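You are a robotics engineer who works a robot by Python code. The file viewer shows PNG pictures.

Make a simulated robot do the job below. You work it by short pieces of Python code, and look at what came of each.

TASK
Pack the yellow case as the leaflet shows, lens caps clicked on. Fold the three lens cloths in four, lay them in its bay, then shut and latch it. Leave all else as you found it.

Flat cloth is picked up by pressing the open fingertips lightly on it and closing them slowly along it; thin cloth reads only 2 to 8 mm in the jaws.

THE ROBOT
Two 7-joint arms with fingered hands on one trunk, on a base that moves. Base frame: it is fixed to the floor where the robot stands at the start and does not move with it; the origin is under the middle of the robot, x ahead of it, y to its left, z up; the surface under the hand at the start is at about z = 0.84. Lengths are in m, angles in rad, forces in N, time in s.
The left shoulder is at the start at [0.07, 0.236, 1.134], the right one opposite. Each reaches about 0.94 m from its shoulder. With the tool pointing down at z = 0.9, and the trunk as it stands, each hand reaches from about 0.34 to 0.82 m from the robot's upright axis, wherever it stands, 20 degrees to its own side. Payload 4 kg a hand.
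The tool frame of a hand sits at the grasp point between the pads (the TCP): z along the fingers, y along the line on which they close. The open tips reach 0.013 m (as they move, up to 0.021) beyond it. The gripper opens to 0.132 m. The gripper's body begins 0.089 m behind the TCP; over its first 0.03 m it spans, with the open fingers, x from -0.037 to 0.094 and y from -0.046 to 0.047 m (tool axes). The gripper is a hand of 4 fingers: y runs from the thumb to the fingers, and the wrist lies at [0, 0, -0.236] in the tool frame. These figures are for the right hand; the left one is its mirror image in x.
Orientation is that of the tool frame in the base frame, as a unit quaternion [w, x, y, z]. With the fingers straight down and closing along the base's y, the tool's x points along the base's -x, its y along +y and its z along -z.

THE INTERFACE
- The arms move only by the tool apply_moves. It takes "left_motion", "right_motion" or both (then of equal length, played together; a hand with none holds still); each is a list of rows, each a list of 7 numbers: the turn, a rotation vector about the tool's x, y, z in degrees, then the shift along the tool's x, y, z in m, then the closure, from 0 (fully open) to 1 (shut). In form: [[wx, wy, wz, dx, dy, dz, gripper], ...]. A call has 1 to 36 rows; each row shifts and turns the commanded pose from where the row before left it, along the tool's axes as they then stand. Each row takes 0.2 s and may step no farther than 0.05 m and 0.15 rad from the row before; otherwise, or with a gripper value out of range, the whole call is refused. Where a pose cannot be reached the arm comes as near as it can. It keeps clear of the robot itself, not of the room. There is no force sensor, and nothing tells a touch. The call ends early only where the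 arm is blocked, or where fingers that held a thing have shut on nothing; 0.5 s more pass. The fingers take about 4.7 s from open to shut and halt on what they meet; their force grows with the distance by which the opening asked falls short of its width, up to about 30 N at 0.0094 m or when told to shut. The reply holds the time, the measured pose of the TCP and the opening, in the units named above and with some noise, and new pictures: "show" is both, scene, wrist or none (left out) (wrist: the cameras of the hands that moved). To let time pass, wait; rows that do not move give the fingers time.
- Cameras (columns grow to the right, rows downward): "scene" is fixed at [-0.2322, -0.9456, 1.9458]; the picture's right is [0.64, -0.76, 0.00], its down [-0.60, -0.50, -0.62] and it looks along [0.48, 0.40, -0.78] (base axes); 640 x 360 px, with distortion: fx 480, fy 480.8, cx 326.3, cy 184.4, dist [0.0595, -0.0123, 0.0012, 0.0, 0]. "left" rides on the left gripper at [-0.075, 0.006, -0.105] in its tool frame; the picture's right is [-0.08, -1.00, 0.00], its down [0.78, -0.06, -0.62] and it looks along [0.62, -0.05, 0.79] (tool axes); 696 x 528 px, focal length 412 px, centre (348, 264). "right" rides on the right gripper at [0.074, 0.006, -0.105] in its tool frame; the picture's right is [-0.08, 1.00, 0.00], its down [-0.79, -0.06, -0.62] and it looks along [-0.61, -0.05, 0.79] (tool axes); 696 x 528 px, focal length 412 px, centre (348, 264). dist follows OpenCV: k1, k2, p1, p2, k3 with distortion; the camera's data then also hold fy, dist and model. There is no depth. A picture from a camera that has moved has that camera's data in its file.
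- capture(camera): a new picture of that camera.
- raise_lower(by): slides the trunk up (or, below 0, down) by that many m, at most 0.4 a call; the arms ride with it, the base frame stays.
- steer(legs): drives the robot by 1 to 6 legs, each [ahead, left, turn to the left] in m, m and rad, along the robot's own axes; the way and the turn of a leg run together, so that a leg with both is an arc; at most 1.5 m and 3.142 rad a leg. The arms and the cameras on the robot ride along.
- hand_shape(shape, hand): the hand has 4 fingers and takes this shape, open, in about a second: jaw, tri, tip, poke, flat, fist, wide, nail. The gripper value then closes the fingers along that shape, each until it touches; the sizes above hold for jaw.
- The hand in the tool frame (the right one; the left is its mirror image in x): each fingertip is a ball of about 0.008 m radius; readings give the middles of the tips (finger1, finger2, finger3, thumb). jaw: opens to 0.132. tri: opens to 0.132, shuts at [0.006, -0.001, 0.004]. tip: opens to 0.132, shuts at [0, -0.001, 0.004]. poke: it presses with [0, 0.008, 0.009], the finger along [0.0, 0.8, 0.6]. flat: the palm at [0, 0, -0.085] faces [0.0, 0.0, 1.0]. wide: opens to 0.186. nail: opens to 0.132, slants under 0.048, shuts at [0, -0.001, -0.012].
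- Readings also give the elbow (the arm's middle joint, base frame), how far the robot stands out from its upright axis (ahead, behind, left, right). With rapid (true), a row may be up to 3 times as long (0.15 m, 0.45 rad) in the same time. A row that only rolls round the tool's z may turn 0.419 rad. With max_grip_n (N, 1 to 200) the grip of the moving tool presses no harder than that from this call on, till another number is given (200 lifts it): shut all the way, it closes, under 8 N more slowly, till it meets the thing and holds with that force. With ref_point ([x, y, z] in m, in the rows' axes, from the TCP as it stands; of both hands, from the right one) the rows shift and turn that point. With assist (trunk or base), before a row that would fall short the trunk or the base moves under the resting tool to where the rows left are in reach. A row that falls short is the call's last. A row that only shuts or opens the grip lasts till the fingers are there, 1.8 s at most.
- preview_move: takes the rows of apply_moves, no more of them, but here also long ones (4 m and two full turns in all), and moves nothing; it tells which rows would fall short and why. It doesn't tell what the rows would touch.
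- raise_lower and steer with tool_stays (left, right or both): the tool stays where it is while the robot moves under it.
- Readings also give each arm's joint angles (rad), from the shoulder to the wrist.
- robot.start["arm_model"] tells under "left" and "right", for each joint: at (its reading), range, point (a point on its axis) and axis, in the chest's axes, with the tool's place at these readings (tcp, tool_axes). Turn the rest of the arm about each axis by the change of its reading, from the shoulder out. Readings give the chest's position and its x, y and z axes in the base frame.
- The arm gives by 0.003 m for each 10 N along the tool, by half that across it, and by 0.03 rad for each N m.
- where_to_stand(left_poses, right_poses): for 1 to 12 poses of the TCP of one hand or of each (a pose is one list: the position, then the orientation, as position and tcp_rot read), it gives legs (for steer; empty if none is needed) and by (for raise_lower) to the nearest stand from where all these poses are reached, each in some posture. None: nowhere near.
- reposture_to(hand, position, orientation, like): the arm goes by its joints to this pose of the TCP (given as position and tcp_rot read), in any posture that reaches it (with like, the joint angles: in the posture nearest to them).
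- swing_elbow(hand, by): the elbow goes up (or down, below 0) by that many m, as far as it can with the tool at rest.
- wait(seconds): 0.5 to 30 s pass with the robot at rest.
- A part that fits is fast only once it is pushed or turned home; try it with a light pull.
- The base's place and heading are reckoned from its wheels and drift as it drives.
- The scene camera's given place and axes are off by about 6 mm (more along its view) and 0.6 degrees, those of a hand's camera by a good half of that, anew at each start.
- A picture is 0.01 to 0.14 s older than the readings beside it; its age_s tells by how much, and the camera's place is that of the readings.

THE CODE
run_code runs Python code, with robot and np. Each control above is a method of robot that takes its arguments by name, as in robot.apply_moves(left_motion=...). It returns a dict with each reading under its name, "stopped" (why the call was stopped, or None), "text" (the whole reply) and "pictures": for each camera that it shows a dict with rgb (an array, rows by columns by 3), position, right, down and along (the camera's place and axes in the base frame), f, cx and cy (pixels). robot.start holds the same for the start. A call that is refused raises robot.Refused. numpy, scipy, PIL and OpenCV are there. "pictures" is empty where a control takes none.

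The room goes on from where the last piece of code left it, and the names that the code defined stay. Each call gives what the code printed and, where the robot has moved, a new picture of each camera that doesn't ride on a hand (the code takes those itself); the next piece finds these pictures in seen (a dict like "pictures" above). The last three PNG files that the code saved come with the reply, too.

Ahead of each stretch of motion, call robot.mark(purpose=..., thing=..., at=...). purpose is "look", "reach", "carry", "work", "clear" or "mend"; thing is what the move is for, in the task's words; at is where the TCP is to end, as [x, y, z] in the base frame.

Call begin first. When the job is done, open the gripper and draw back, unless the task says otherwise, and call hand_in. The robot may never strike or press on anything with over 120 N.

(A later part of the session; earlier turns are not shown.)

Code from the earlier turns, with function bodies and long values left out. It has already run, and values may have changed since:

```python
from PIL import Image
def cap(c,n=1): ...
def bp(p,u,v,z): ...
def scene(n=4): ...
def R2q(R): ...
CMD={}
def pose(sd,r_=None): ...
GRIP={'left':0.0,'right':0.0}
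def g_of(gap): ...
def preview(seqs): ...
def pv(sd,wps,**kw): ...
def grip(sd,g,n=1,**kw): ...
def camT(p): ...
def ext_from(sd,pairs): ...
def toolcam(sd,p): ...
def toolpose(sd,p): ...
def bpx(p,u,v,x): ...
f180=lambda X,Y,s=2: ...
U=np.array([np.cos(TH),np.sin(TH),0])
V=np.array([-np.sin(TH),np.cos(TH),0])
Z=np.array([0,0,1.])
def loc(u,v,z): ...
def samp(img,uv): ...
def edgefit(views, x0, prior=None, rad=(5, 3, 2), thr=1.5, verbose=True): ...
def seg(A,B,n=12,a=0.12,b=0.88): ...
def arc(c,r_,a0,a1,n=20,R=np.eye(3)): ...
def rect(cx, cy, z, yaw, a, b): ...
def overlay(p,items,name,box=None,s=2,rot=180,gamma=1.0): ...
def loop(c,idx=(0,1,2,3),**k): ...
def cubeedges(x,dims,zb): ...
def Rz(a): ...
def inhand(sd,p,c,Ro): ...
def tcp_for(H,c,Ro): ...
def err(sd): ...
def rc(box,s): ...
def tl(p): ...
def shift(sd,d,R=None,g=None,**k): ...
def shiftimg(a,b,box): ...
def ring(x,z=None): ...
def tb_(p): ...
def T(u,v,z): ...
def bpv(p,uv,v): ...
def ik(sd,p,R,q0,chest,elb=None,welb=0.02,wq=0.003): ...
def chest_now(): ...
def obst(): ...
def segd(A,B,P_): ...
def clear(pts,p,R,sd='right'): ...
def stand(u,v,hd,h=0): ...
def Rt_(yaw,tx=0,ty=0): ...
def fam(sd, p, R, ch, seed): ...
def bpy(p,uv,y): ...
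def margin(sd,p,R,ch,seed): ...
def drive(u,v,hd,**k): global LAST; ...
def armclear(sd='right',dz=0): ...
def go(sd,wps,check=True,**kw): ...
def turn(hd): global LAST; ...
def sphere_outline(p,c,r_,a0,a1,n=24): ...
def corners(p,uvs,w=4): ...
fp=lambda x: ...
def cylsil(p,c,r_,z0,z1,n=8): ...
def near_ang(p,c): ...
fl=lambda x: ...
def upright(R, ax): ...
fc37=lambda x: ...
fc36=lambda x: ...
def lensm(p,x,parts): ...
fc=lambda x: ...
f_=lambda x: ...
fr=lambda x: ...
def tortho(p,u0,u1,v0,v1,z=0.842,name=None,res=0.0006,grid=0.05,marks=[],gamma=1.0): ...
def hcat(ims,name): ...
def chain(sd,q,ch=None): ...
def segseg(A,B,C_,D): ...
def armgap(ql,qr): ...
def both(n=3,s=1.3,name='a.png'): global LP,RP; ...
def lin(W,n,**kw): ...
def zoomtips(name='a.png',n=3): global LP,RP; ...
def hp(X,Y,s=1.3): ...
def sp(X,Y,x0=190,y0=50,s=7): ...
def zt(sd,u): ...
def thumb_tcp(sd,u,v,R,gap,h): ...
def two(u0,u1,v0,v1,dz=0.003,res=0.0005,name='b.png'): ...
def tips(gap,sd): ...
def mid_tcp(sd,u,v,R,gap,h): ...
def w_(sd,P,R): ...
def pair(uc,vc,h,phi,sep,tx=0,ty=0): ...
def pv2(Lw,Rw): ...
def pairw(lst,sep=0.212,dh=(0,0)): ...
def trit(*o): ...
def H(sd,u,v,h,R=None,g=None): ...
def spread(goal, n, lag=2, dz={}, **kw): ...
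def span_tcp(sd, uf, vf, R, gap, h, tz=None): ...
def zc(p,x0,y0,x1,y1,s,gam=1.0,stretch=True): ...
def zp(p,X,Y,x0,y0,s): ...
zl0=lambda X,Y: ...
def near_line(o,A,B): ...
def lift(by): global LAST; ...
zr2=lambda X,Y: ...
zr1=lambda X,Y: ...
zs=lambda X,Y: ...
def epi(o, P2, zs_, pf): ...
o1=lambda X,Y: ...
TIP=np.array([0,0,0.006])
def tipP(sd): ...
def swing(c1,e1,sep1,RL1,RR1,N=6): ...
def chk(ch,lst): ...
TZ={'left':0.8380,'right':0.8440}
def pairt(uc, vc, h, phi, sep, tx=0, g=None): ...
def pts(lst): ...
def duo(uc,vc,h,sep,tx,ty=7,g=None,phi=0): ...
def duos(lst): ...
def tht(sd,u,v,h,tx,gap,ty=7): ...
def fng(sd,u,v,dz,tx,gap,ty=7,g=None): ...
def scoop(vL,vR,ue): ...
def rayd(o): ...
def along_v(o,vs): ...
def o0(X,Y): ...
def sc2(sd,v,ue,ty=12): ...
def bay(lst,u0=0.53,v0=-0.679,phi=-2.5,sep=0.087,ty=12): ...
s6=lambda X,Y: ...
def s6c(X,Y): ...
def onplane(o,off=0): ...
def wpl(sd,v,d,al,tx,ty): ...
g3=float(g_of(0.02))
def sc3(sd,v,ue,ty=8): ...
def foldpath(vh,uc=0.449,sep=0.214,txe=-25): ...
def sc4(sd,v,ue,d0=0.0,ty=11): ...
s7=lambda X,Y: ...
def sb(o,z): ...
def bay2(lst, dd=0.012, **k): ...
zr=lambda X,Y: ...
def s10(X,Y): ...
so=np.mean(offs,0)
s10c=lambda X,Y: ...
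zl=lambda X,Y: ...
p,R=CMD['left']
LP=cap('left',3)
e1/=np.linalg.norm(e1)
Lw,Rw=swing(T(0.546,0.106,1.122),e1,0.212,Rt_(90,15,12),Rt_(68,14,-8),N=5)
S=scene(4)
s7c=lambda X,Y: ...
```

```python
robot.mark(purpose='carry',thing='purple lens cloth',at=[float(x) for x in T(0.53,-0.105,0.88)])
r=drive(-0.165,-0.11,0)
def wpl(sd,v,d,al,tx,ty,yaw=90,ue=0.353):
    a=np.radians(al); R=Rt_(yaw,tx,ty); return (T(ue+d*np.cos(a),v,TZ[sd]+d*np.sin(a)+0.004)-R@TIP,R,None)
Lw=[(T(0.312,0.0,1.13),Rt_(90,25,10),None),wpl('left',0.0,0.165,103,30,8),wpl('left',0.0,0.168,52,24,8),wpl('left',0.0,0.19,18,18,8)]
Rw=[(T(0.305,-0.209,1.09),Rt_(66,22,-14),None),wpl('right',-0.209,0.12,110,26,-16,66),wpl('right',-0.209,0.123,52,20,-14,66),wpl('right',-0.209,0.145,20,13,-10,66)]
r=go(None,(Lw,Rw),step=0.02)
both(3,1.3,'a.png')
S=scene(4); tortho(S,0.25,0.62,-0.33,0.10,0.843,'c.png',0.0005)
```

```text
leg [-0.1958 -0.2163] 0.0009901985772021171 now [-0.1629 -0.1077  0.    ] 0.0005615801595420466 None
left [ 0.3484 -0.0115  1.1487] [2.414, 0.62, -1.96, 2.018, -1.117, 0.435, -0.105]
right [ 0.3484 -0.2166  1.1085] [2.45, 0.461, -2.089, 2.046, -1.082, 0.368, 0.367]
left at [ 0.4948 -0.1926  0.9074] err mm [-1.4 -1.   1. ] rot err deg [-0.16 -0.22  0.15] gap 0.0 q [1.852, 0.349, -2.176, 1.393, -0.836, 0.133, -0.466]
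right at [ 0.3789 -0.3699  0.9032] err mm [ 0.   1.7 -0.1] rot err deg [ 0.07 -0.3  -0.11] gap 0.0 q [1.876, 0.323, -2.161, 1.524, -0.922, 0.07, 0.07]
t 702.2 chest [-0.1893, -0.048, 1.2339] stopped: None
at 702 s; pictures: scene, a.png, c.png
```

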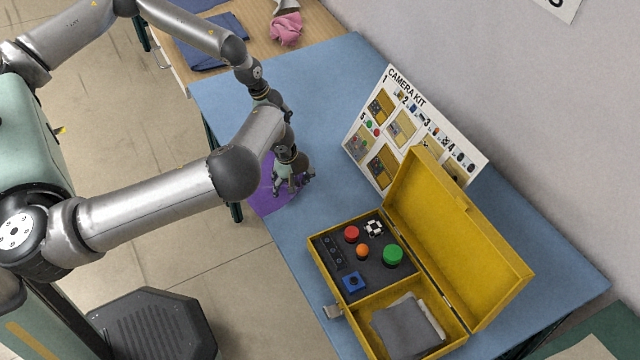

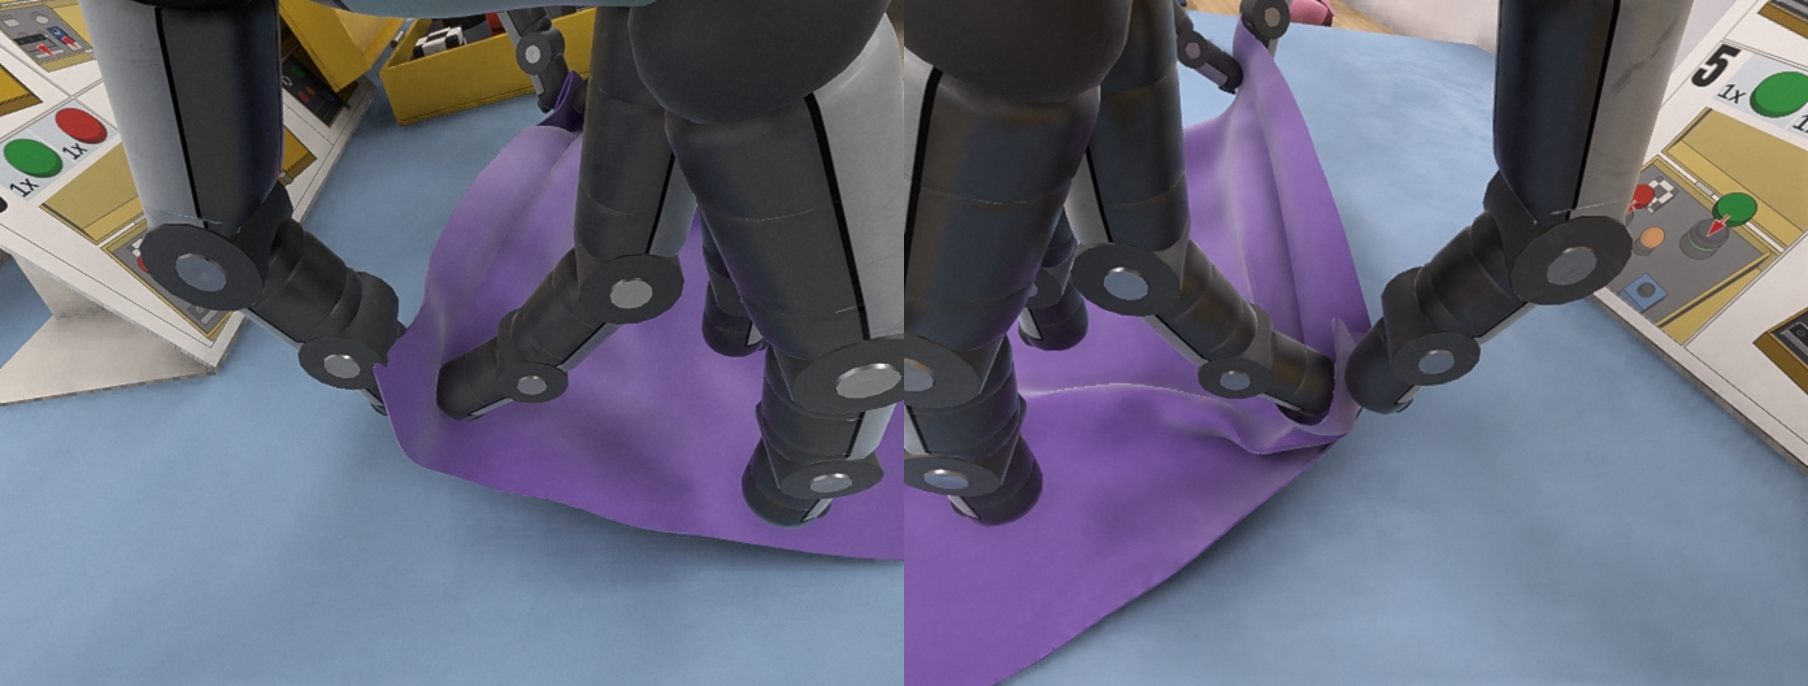

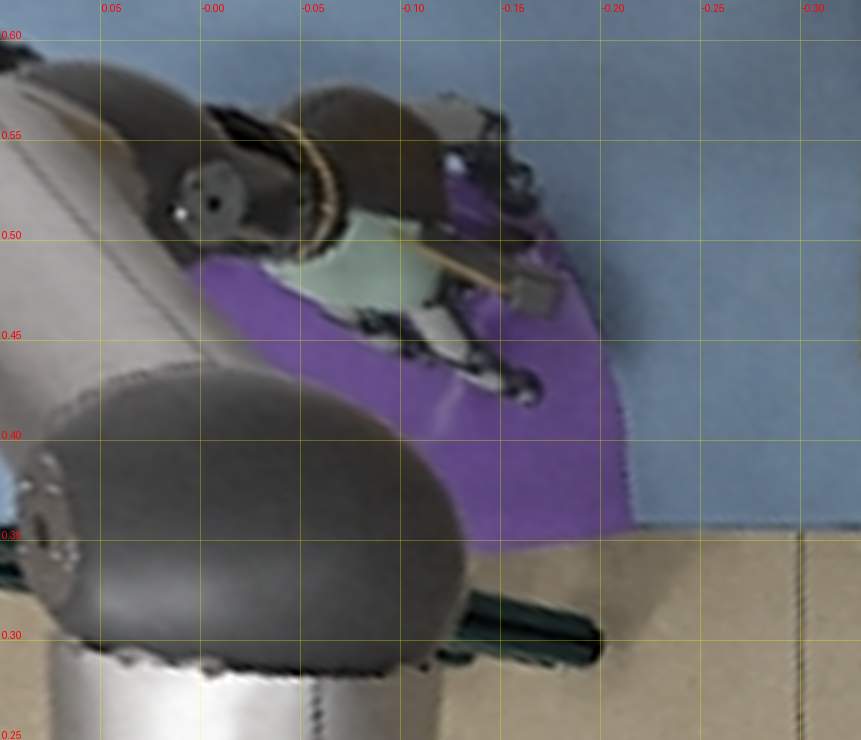

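```python
robot.mark(purpose='clear',thing='purple lens cloth',at=[float(x) for x in T(0.57,-0.105,0.92)])
Lw=[wpl('left',0.0,0.203,6,10,6)]; Rw=[wpl('right',-0.209,0.157,8,6,-6,70)]
r=go(None,(Lw,Rw),step=0.012,quiet=True)
r=lin({'left':(None,None,g3),'right':(None,None,g3)},4,quiet=True)
pL,RL_=CMD['left']; pR,RR_=CMD['right']
Lw=[(pL+0.022*U+0.002*Z,Rt_(90,13,6),None),(pL+0.025*U+0.05*Z,Rt_(90,18,6),g_of(0.03))]
Rw=[(pR+0.035*U+0.002*Z,Rt_(75,8,-6),None),(pR+0.045*U+0.05*Z,Rt_(82,14,-6),g_of(0.03))]
r=go(None,(Lw,Rw),step=0.015,quiet=True)
robot.mark(purpose='reach',thing='purple lens cloth',at=[float(x) for x in T(0.31,-0.10,0.85)])
Lw=[(T(0.42,0.005,0.94),Rt_(90,28,8),g_of(0.05)),fng('left',0.295,0.005,0.02,42,0.07,8),fng('left',0.295,0.002,-0.03,45,0.08,8)]
Rw=[(T(0.41,-0.205,0.945),Rt_(90,28,-8),g_of(0.05)),fng('right',0.295,-0.20,0.02,42,0.07,8),fng('right',0.295,-0.20,-0.03,45,0.08,8)]
r=go(None,(Lw,Rw),step=0.03)
both(3,1.3,'a.png')
S=scene(4); tortho(S,0.25,0.62,-0.33,0.10,0.843,'c.png',0.0005)
```

```text
left at [ 0.3059 -0.1112  0.8444] err mm [ 0.6  1.7 -0.9] rot err deg [-0.07 -0.08 -0.03] gap 0.0798 q [1.618, 0.613, -2.258, 2.288, -0.672, -1.152, -0.279]
right at [ 0.2309 -0.3059  0.8505] err mm [ 0.9  1.2 -0.8] rot err deg [-0.25  0.13 -0.03] gap 0.078 q [1.674, 0.379, -2.248, 2.255, -1.002, -1.101, 0.185]
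t 711.8 chest [-0.1904, -0.0472, 1.2332] stopped: None
at 712 s; pictures: scene, a.png, c.png
```

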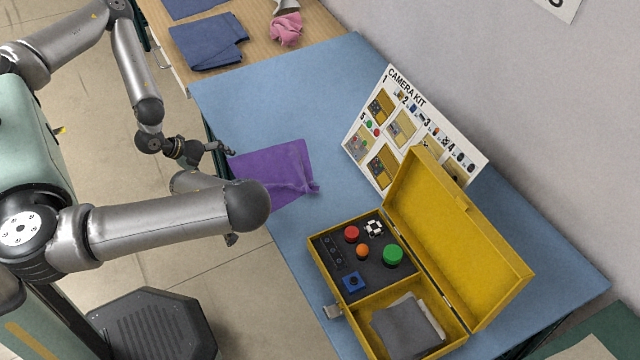

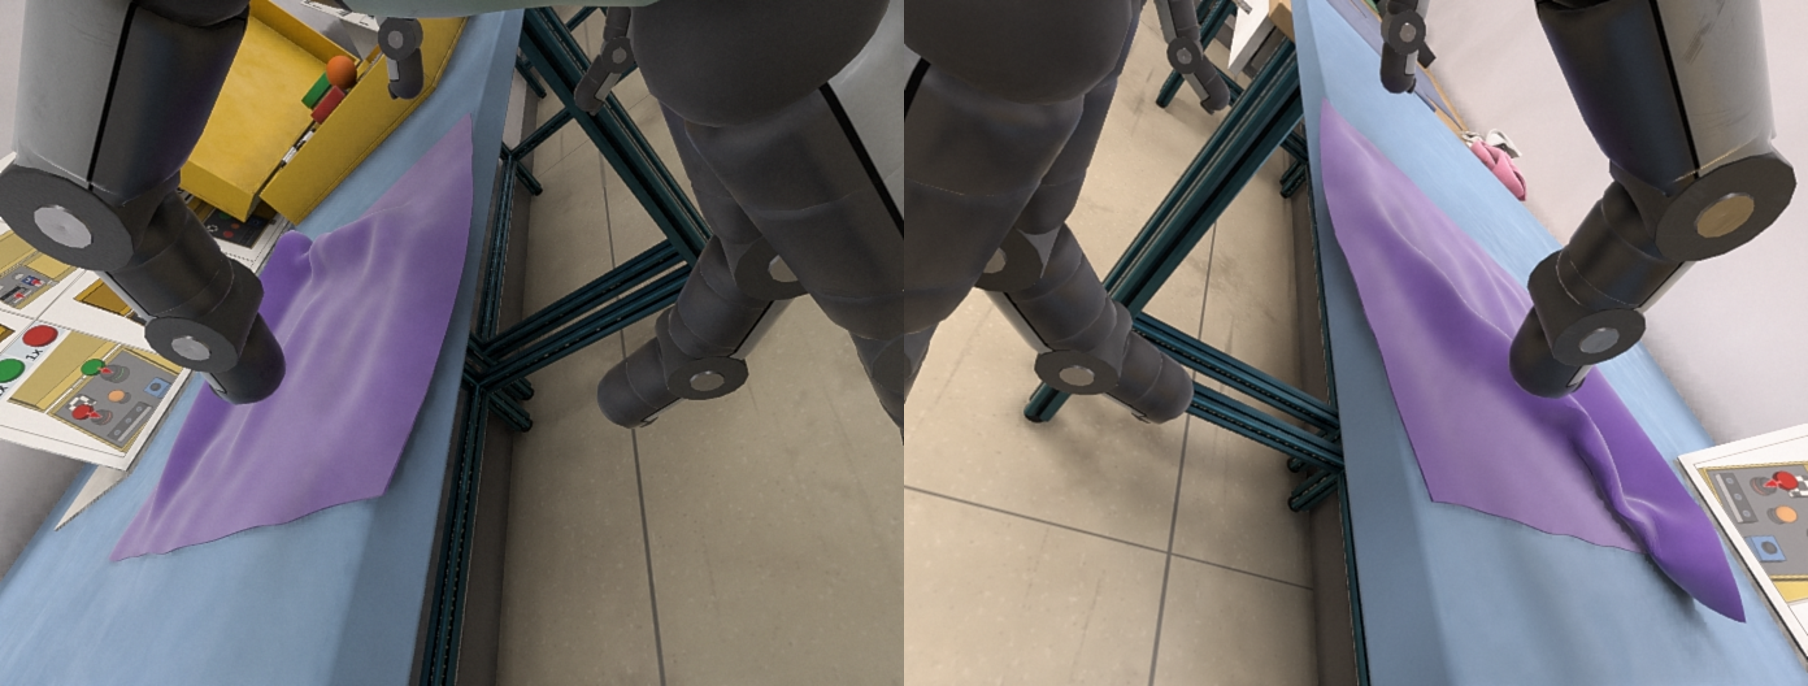

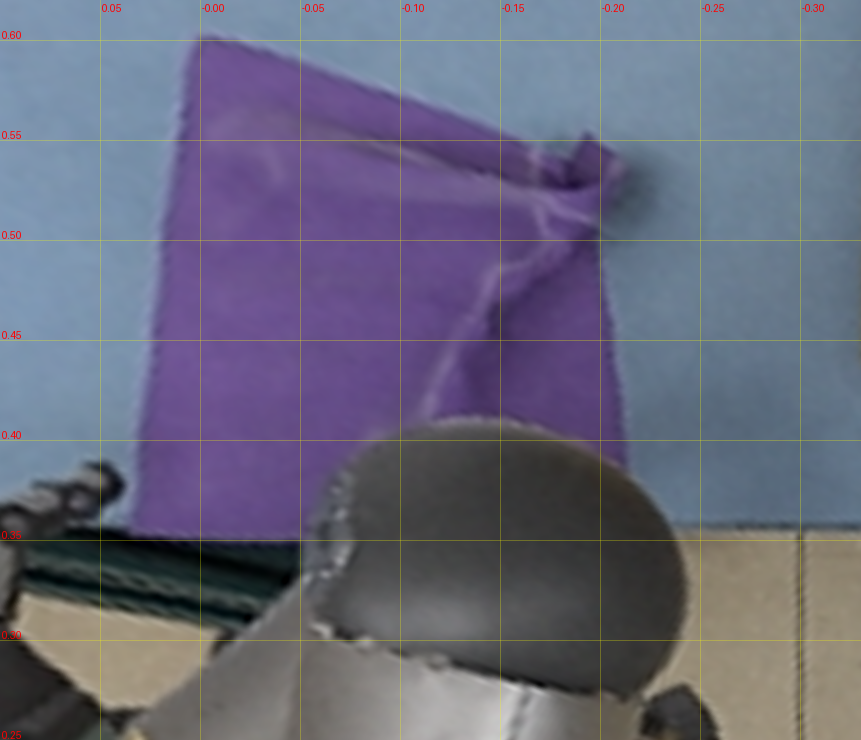

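```python
cl=tb_(bp(*hp(385,495),0.840)); cr=tb_(bp(*hp(1432,501),0.846)); print(np.round(cl,4),np.round(cr,4))
print('edge L',[np.round(tb_(bp(*hp(X,Y),0.838)),4) for X,Y in [(362,540),(335,660)]],'R',[np.round(tb_(bp(*hp(X,Y),0.844)),4) for X,Y in [(1420,540),(1437,660)]])
print('under L',[np.round(tb_(bp(*hp(X,Y),0.810)),4) for X,Y in [(434,540),(414,660)]],'R',[np.round(tb_(bp(*hp(X,Y),0.816)),4) for X,Y in [(1354,540),(1366,660)]])
```

```text
[0.3465 0.0331 0.84  ] [ 0.3497 -0.2289  0.846 ]
edge L [array([0.3543, 0.0413, 0.838 ]), array([0.3529, 0.0663, 0.838 ])] R [array([ 0.3444, -0.2388,  0.844 ]), array([ 0.3415, -0.2624,  0.844 ])]
under L [array([0.362 , 0.0274, 0.81  ]), array([0.3622, 0.0576, 0.81  ])] R [array([ 0.3538, -0.2247,  0.816 ]), array([ 0.3525, -0.2536,  0.816 ])]
at 712 s; pictures: none, as the robot has not moved
```

```python
robot.mark(purpose='work',thing='purple lens cloth',at=[float(x) for x in T(0.335,-0.097,0.815)])
Lw=[tht('left',0.395,0.011,0.018,42,0.075,8),tht('left',0.395,0.011,-0.002,42,0.075,8)]
Rw=[tht('right',0.397,-0.205,0.018,42,0.075,8),tht('right',0.397,-0.205,-0.002,42,0.075,8)]
r=go(None,(Lw,Rw),step=0.014,quiet=True)
r=lin({'left':tht('left',0.369,0.011,-0.002,42,0.075,8),'right':tht('right',0.362,-0.205,-0.002,42,0.075,8)},6,quiet=True)
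r=go(None,([fng('left',0.303,0.011,-0.042,48,0.078,8)],[fng('right',0.298,-0.205,-0.042,48,0.078,8)]),step=0.008)
both(3,1.3,'a.png')
```

```text
left at [ 0.3147 -0.105   0.8334] err mm [ 1.2  1.4 -0.7] rot err deg [ 0.09 -0.13 -0.29] gap 0.0774 q [1.578, 0.682, -2.388, 2.269, -0.131, -1.216, -0.775]
right at [ 0.2299 -0.3104  0.8398] err mm [ 1.5  1.5 -0.3] rot err deg [-0.07 -0.11  0.04] gap 0.0766 q [1.538, 0.51, -2.19, 2.243, -0.827, -1.244, -0.122]
t 717.1 chest [-0.1906, -0.047, 1.2333] stopped: None
at 717 s; pictures: scene, a.png
```

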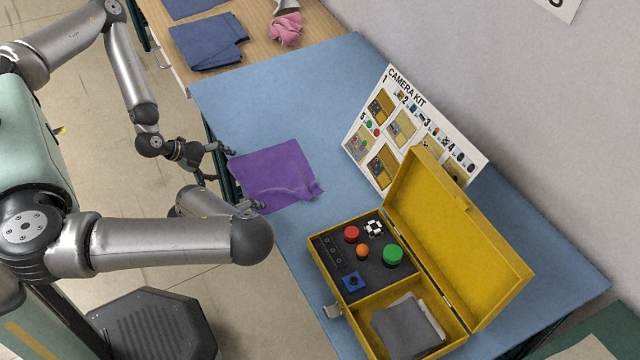

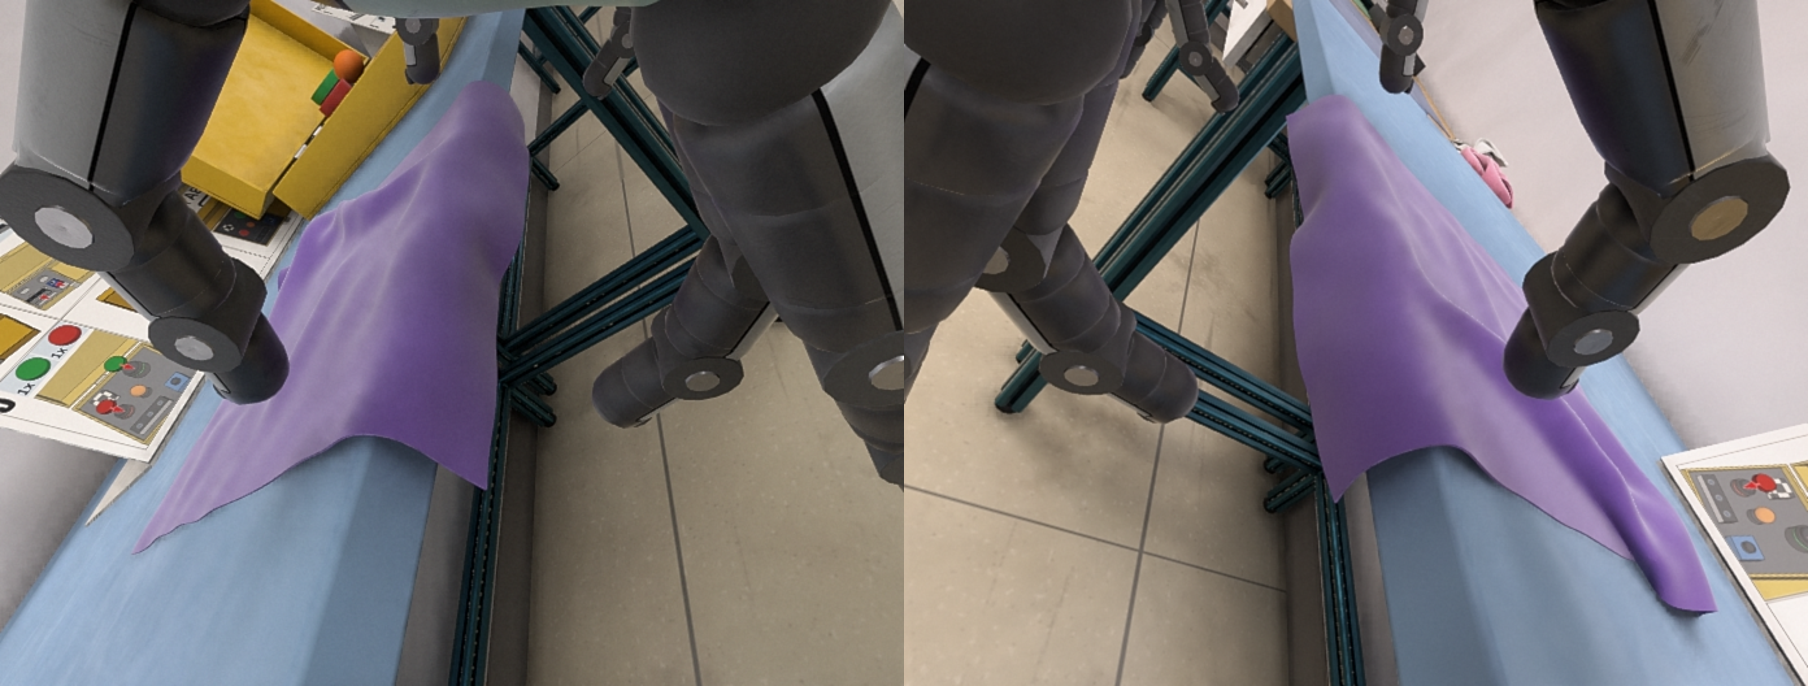

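```python
print('L',trit(hp(487,490),hp(1287,117)),along_v(hp(487,490),[0.036,0.032,0.028,0.024]))
print('R',along_v(hp(1336,502),[-0.23,-0.226,-0.222,-0.218]))
print('side L',[np.round(tb_(bp(*hp(X,Y),0.838)),4) for X,Y in [(370,436),(290,470)]],'R',[np.round(tb_(bp(*hp(X,Y),0.844)),4) for X,Y in [(1440,446),(1520,495)]])
print('edge L',[np.round(tb_(bp(*hp(X,Y),0.838)),4) for X,Y in [(358,480),(316,660)]],'R',[np.round(tb_(bp(*hp(X,Y),0.844)),4) for X,Y in [(1438,480),(1482,660)]])
print('under L',[np.round(tb_(bp(*hp(X,Y),0.810)),4) for X,Y in [(434,480),(397,660)]],'R',[np.round(tb_(bp(*hp(X,Y),0.816)),4) for X,Y in [(1368,500),(1394,660)]])
```

```text
L (array([0.3449, 0.0319, 0.8074]), array([0.0014, 0.0014])) [[0.339, 0.036, 0.811], [0.344, 0.032, 0.806], [0.349, 0.028, 0.802], [0.354, 0.024, 0.797]]
R [[0.337, -0.23, 0.819], [0.342, -0.226, 0.814], [0.348, -0.222, 0.81], [0.353, -0.218, 0.805]]
side L [array([0.3528, 0.0298, 0.838 ]), array([0.3966, 0.0232, 0.838 ])] R [array([ 0.3479, -0.2236,  0.844 ]), array([ 0.3859, -0.2242,  0.844 ])]
edge L [array([0.3523, 0.0421, 0.838 ]), array([0.3483, 0.079 , 0.838 ])] R [array([ 0.3425, -0.2347,  0.844 ]), array([ 0.3407, -0.27  ,  0.844 ])]
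under L [array([0.3621, 0.0245, 0.81  ]), array([0.3638, 0.0697, 0.81  ])] R [array([ 0.3534, -0.2227,  0.816 ]), array([ 0.3533, -0.261 ,  0.816 ])]
at 717 s; pictures: none, as the robot has not moved
```

```python
both(1,1.3,'a.png')
print(tb_(pose('left')[0]), tb_(pose('right')[0]), GRIP)
```

```text
[0.3314 0.0159 0.8334] [ 0.3266 -0.2063  0.8398] {'left': np.float64(0.40909090909090917), 'right': np.float64(0.40909090909090917)}
at 717 s; pictures: a.png
```

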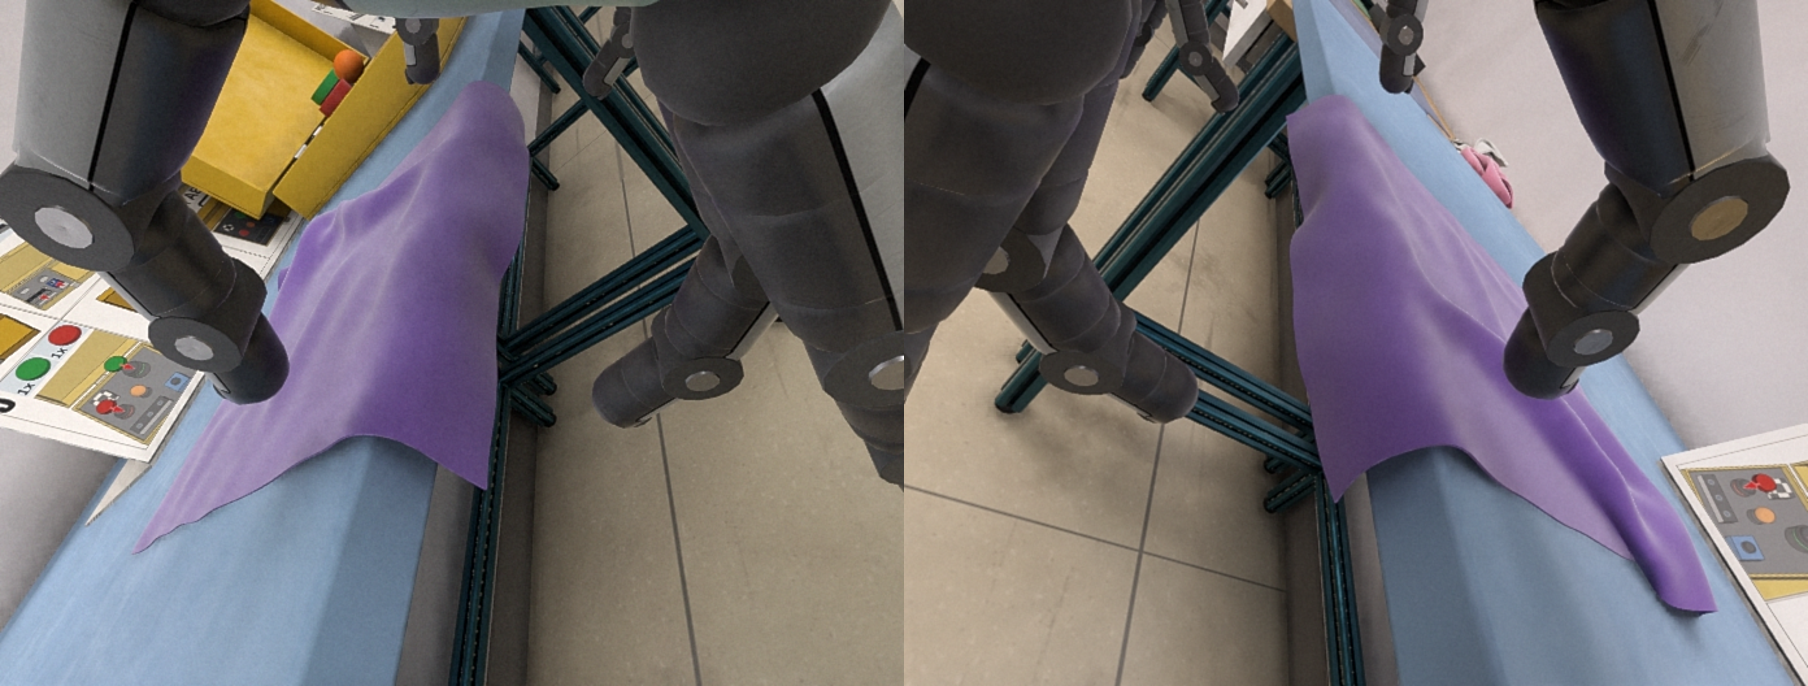

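```python
robot.mark(purpose='reach',thing='purple lens cloth',at=list(map(float,sc3('left',0.011,0.357)[-1][0])))
go(None,(sc3('left',0.011,0.357),sc3('right',-0.205,0.350)),step=0.010)
both(1,1.3,'a.png')
print(tb_(pose('left')[0]), tb_(pose('right')[0]), GRIP)
```

```text
left at [ 0.3319 -0.1122  0.8557] err mm [ 1.3  2.4 -0.4] rot err deg [ 0.15 -0.23  0.15] gap 0.0273 q [1.37, 0.808, -1.894, 2.25, -0.745, -1.096, -0.56]
right at [ 0.2464 -0.3152  0.8618] err mm [ 1.7  1.4 -0.3] rot err deg [ 0.27 -0.04 -0.03] gap 0.029 q [1.559, 0.552, -2.056, 2.234, -0.988, -1.08, -0.077]
t 720.9 chest [-0.1905, -0.047, 1.2338] stopped: None
[0.35   0.0154 0.8557] [ 0.3437 -0.2048  0.8618] {'left': np.float64(0.803030303030303), 'right': np.float64(0.803030303030303)}
at 721 s; pictures: scene, a.png
```

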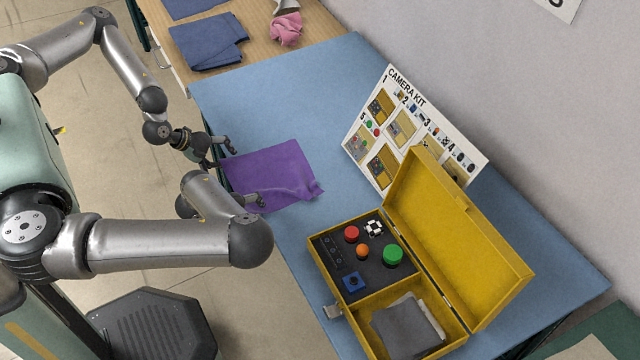

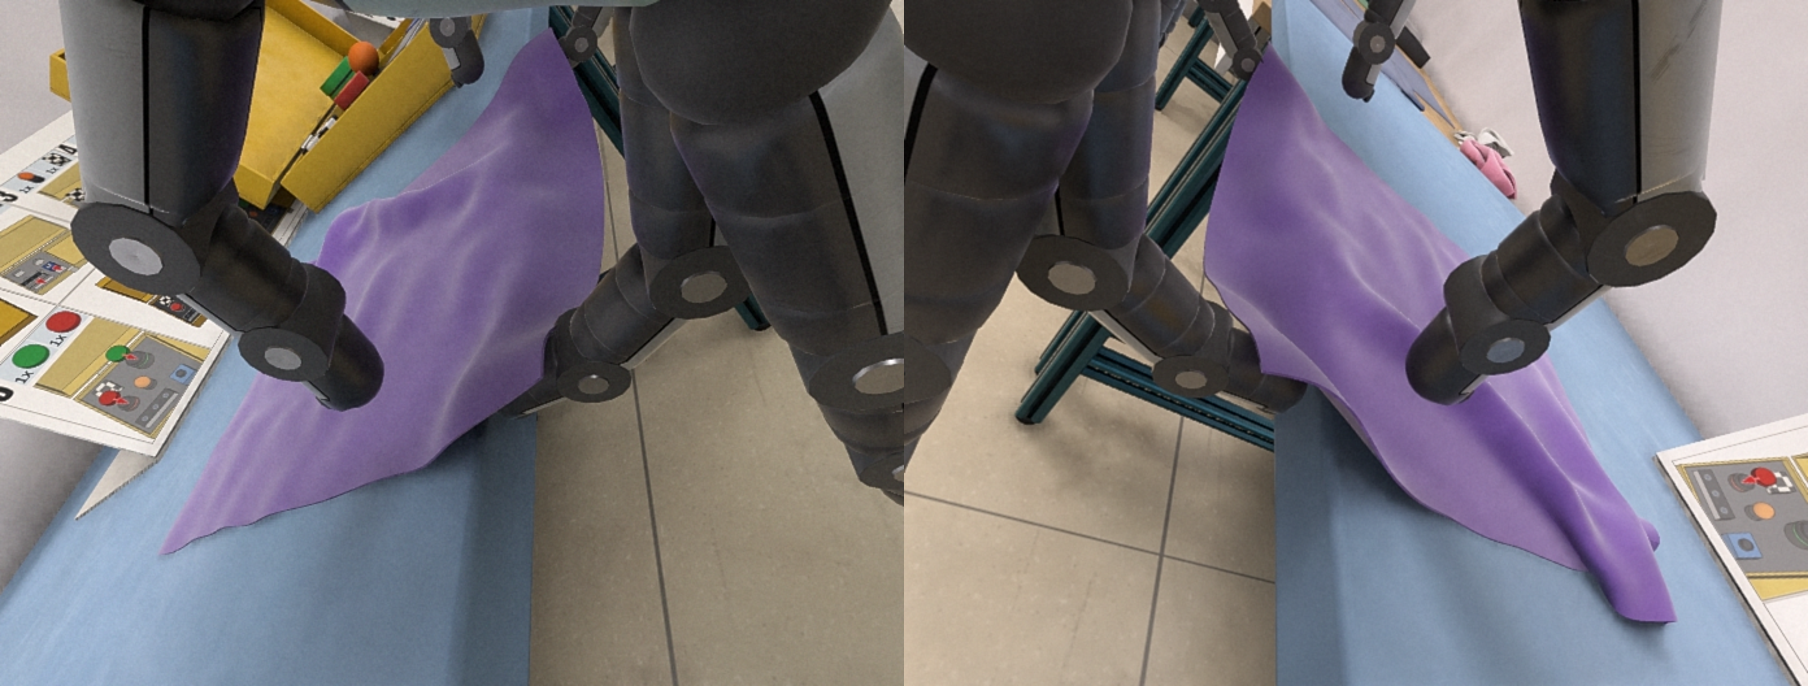

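```python
robot.mark(purpose='reach',thing='purple lens cloth',at=list(map(float,fng('left',0.341,0.011,0.004,44,0.002,8)[0])))
lin({'left':fng('left',0.357-0.016,0.011,0.003,44,0.012,8),'right':fng('right',0.350-0.015,-0.205,0.003,44,0.012,8)},3,max_grip_n=10)
lin({'left':fng('left',0.357-0.016,0.011,0.004,44,0.002,8,1.0),'right':fng('right',0.350-0.015,-0.205,0.004,44,0.002,8,1.0)},2)
grip(['left','right'],1.0,2,max_grip_n=10)
both(1,1.3,'a.png')
print(tb_(pose('left')[0]), tb_(pose('right')[0]), GRIP)
```

```text
left at [ 0.3297 -0.112   0.8537] err mm [ 1.1  2.2 -0.5] rot err deg [ 0.15 -0.23  0.15] gap 0.013 q [1.365, 0.808, -1.897, 2.251, -0.733, -1.105, -0.567]
right at [ 0.2451 -0.3143  0.8605] err mm [1.2 1.6 0.3] rot err deg [ 0.27 -0.04 -0.03] gap 0.0113 q [1.553, 0.548, -2.054, 2.236, -0.995, -1.086, -0.07]
t 723.0 chest [-0.1906, -0.047, 1.2338] stopped: None
left at [ 0.3255 -0.1116  0.8512] err mm [ 0.4  1.5 -0.6] rot err deg [ 0.15 -0.23  0.15] gap 0.0 q [1.358, 0.806, -1.904, 2.257, -0.721, -1.117, -0.574]
right at [ 0.2416 -0.3132  0.8579] err mm [1.  1.2 0.1] rot err deg [ 0.27 -0.04 -0.03] gap 0.0 q [1.545, 0.546, -2.058, 2.239, -1.0, -1.098, -0.061]
t 724.3 chest [-0.1906, -0.0471, 1.2338] stopped: None
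left at [ 0.3256 -0.1116  0.8512] err mm [ 0.5  1.5 -0.6] rot err deg [ 0.15 -0.23  0.15] gap 0.0 q [1.358, 0.806, -1.904, 2.257, -0.721, -1.117, -0.574]
right at [ 0.2418 -0.313   0.8579] err mm [1.2 1.4 0.1] rot err deg [ 0.27 -0.04 -0.03] gap 0.0 q [1.545, 0.545, -2.058, 2.239, -1.0, -1.098, -0.061]
t 725.7 chest [-0.1906, -0.047, 1.2338] stopped: None
[0.3439 0.0137 0.8512] [ 0.3386 -0.2044  0.8579] {'left': 1.0, 'right': 1.0}
at 726 s; pictures: scene, a.png
```

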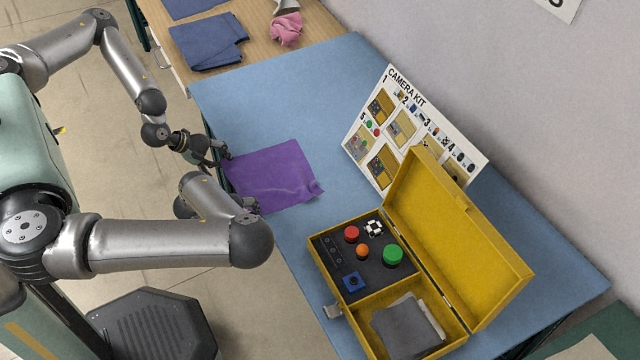

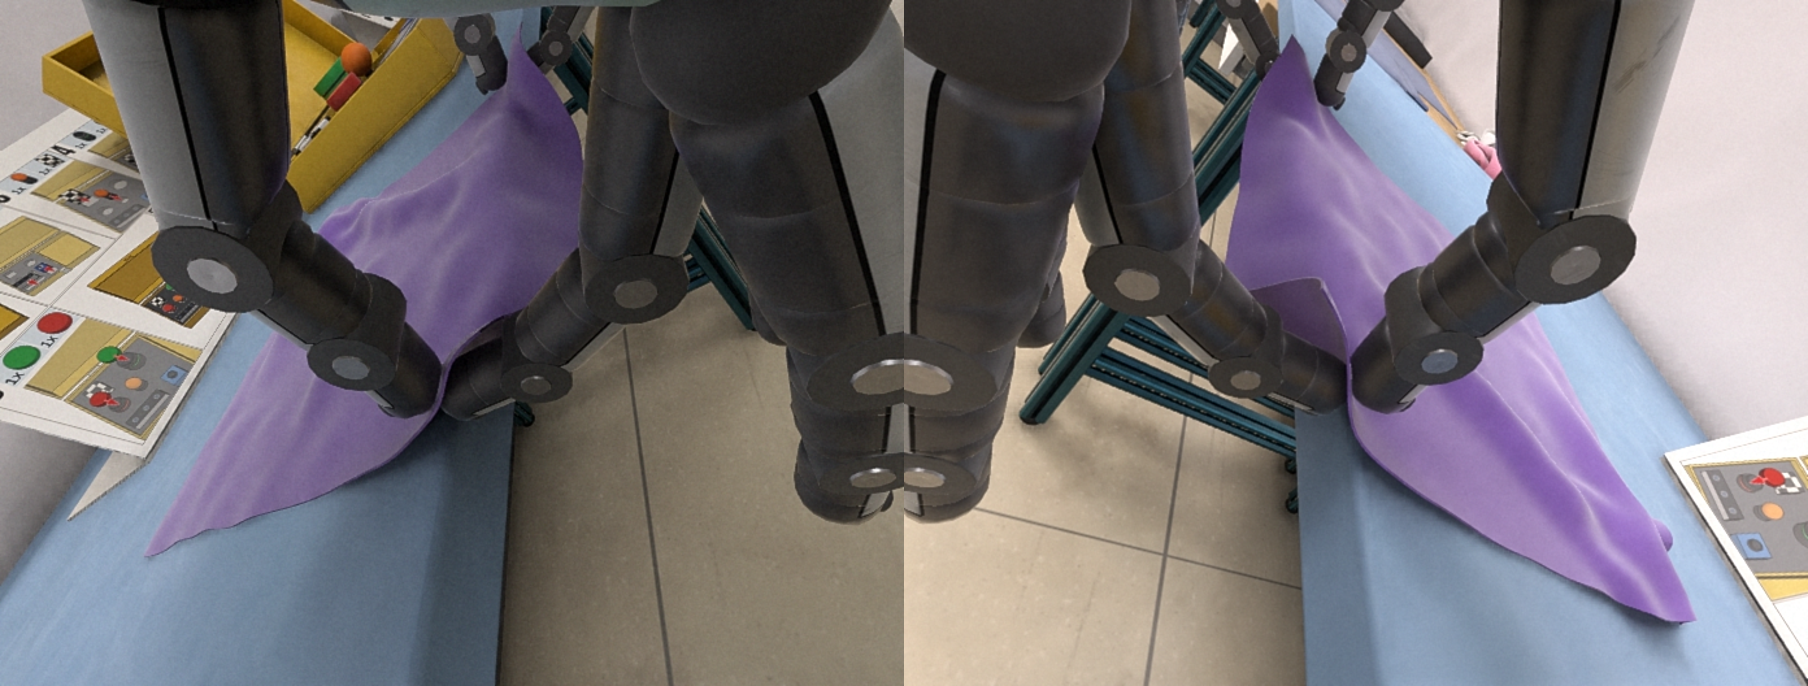

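```python
sep=0.216; vc=-0.097
W=pts([(0.347,vc,0.06,0,sep,36),(0.365,vc,0.18,0,sep,22),(0.365,vc,0.285,0,sep,12)])
robot.mark(purpose='carry',thing='purple lens cloth',at=list(map(float,W[0][-1][0])))
go(None,W,step=0.02)
both(1,1.3,'a.png')
```

```text
left at [ 0.344  -0.1194  1.1294] err mm [0.9 1.9 0.5] rot err deg [ 0.2  -0.17 -0.29] gap 0.0 q [2.407, 0.466, -2.032, 1.902, -1.243, 0.464, -0.182]
right at [ 0.2667 -0.3202  1.1353] err mm [1.7 2.5 0.4] rot err deg [-0.03 -0.03 -0.14] gap 0.0 q [2.398, 0.374, -2.005, 1.847, -1.232, 0.497, -0.141]
t 729.8 chest [-0.1903, -0.0477, 1.2338] stopped: None
at 731 s; pictures: scene, a.png
```

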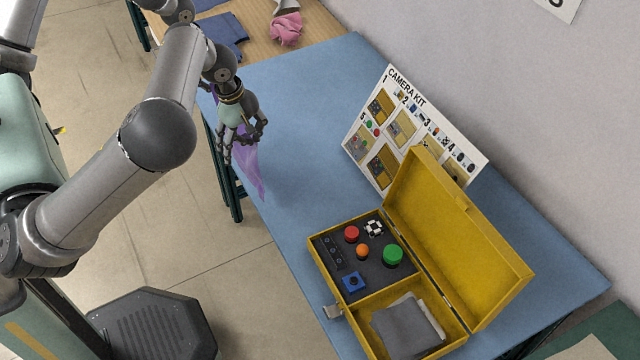

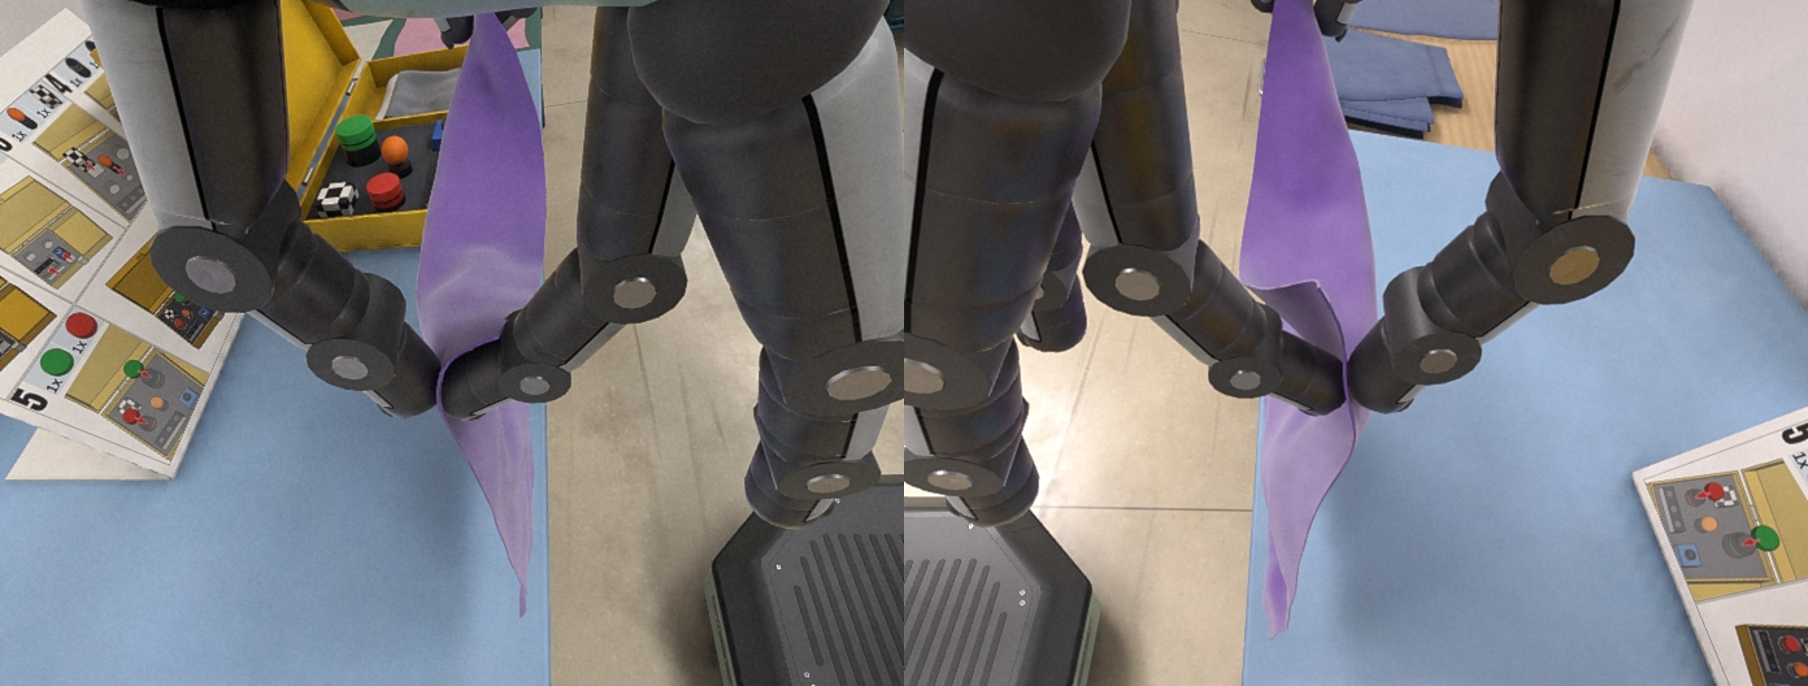

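```python
robot.mark(purpose='carry',thing='purple lens cloth',at=list(map(float,T(0.5,0.05,1.125))))
r=drive(0.0,-0.108,8.8)
both(1,1.3,'a.png')
```

```text
leg [ 0.1624 -0.0128] 0.15357917275270314 now [-0.0032 -0.1129  0.    ] 8.82411162517422 None
left [0.5019 0.0918 1.1289] [2.407, 0.466, -2.032, 1.904, -1.243, 0.464, -0.18]
right [ 0.535  -0.1208  1.135 ] [2.4, 0.374, -2.005, 1.848, -1.232, 0.497, -0.141]
at 735 s; pictures: scene, a.png
```

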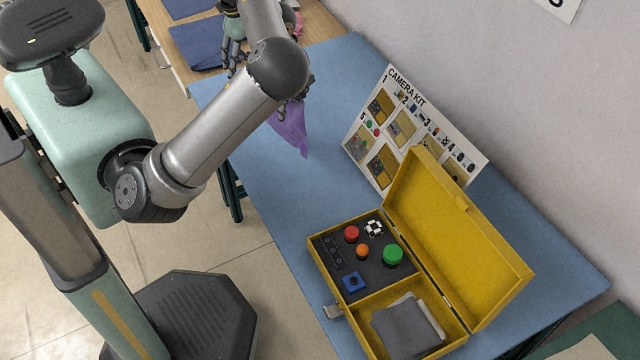

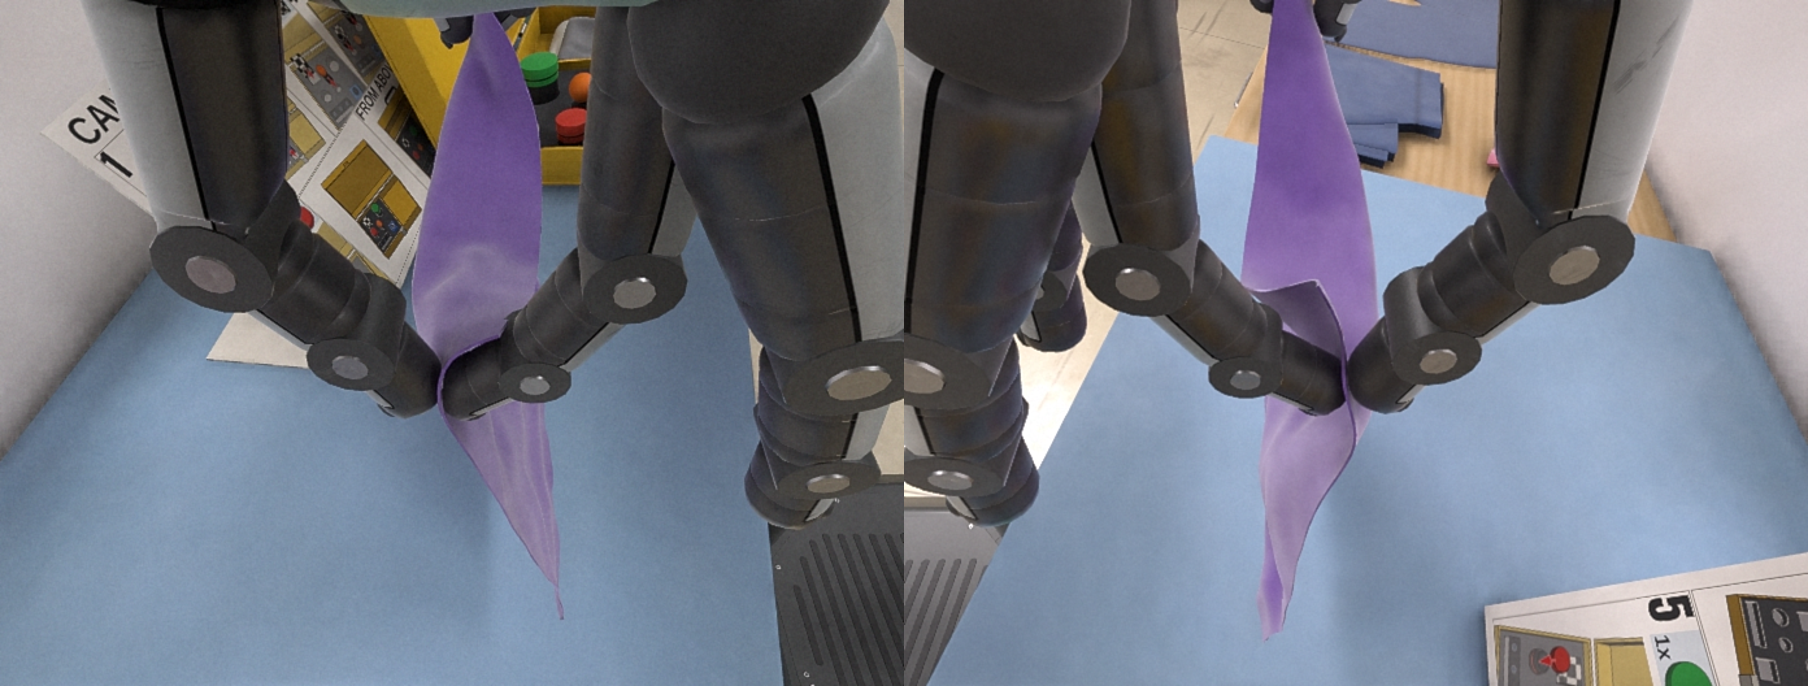

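```python
for X,Y in [(768,540),(778,670),(750,340)]:
    print('L',tb_(bp(*hp(X,Y),TZ['left'])))
for X,Y in [(950,645),(1000,540),(1045,455),(1110,325),(1207,140)]:
    print('R',tb_(bp(*hp(X,Y),TZ['right'])))
print('leaflet L', tb_(bp(*hp(410,288),TZ['left'])))
print('leaflet R', tb_(bp(*hp(1486,606),TZ['right'])))
```

```text
L [0.3642 0.0135 0.838 ]
L [0.3666 0.0893 0.838 ]
L [ 0.3608 -0.155   0.838 ]
R [ 0.3565 -0.1525  0.844 ]
R [ 0.3555 -0.0919  0.844 ]
R [ 0.3573 -0.03    0.844 ]
R [0.3581 0.0967 0.844 ]
R [0.3652 0.4085 0.844 ]
leaflet L [ 0.6827 -0.2056  0.838 ]
leaflet R [ 0.6891 -0.0912  0.844 ]
at 735 s; pictures: none, as the robot has not moved
```

```python
uc=0.447; sep=0.216
FP=foldpath(-0.075,uc,sep,txe=-22)
W=pts([(0.495,-0.02,0.28,35,sep,8),(0.467,-0.035,0.272,65,sep,4),FP[0]])
robot.mark(purpose='work',thing='purple lens cloth',at=list(map(float,W[0][-1][0])))
go(None,W,step=0.015)
LAST=robot.wait(seconds=0.6)
both(1,1.3,'a.png')
```

```text
left at [ 0.2975 -0.1695  1.1059] err mm [-0.5 -0.3 -0.1] rot err deg [-0.09  0.13  0.  ] gap 0.0 q [2.347, 0.283, -1.703, 2.178, -1.18, 0.651, 1.826]
right at [ 0.4992 -0.2468  1.1123] err mm [-0.2  0.5  0.3] rot err deg [ 0.11 -0.02  0.  ] gap 0.0 q [2.381, 0.038, -2.25, 1.473, -1.019, 0.86, -1.593]
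t 739.6 chest [-0.038, -0.1051, 1.2342] stopped: None
at 741 s; pictures: scene, a.png
```

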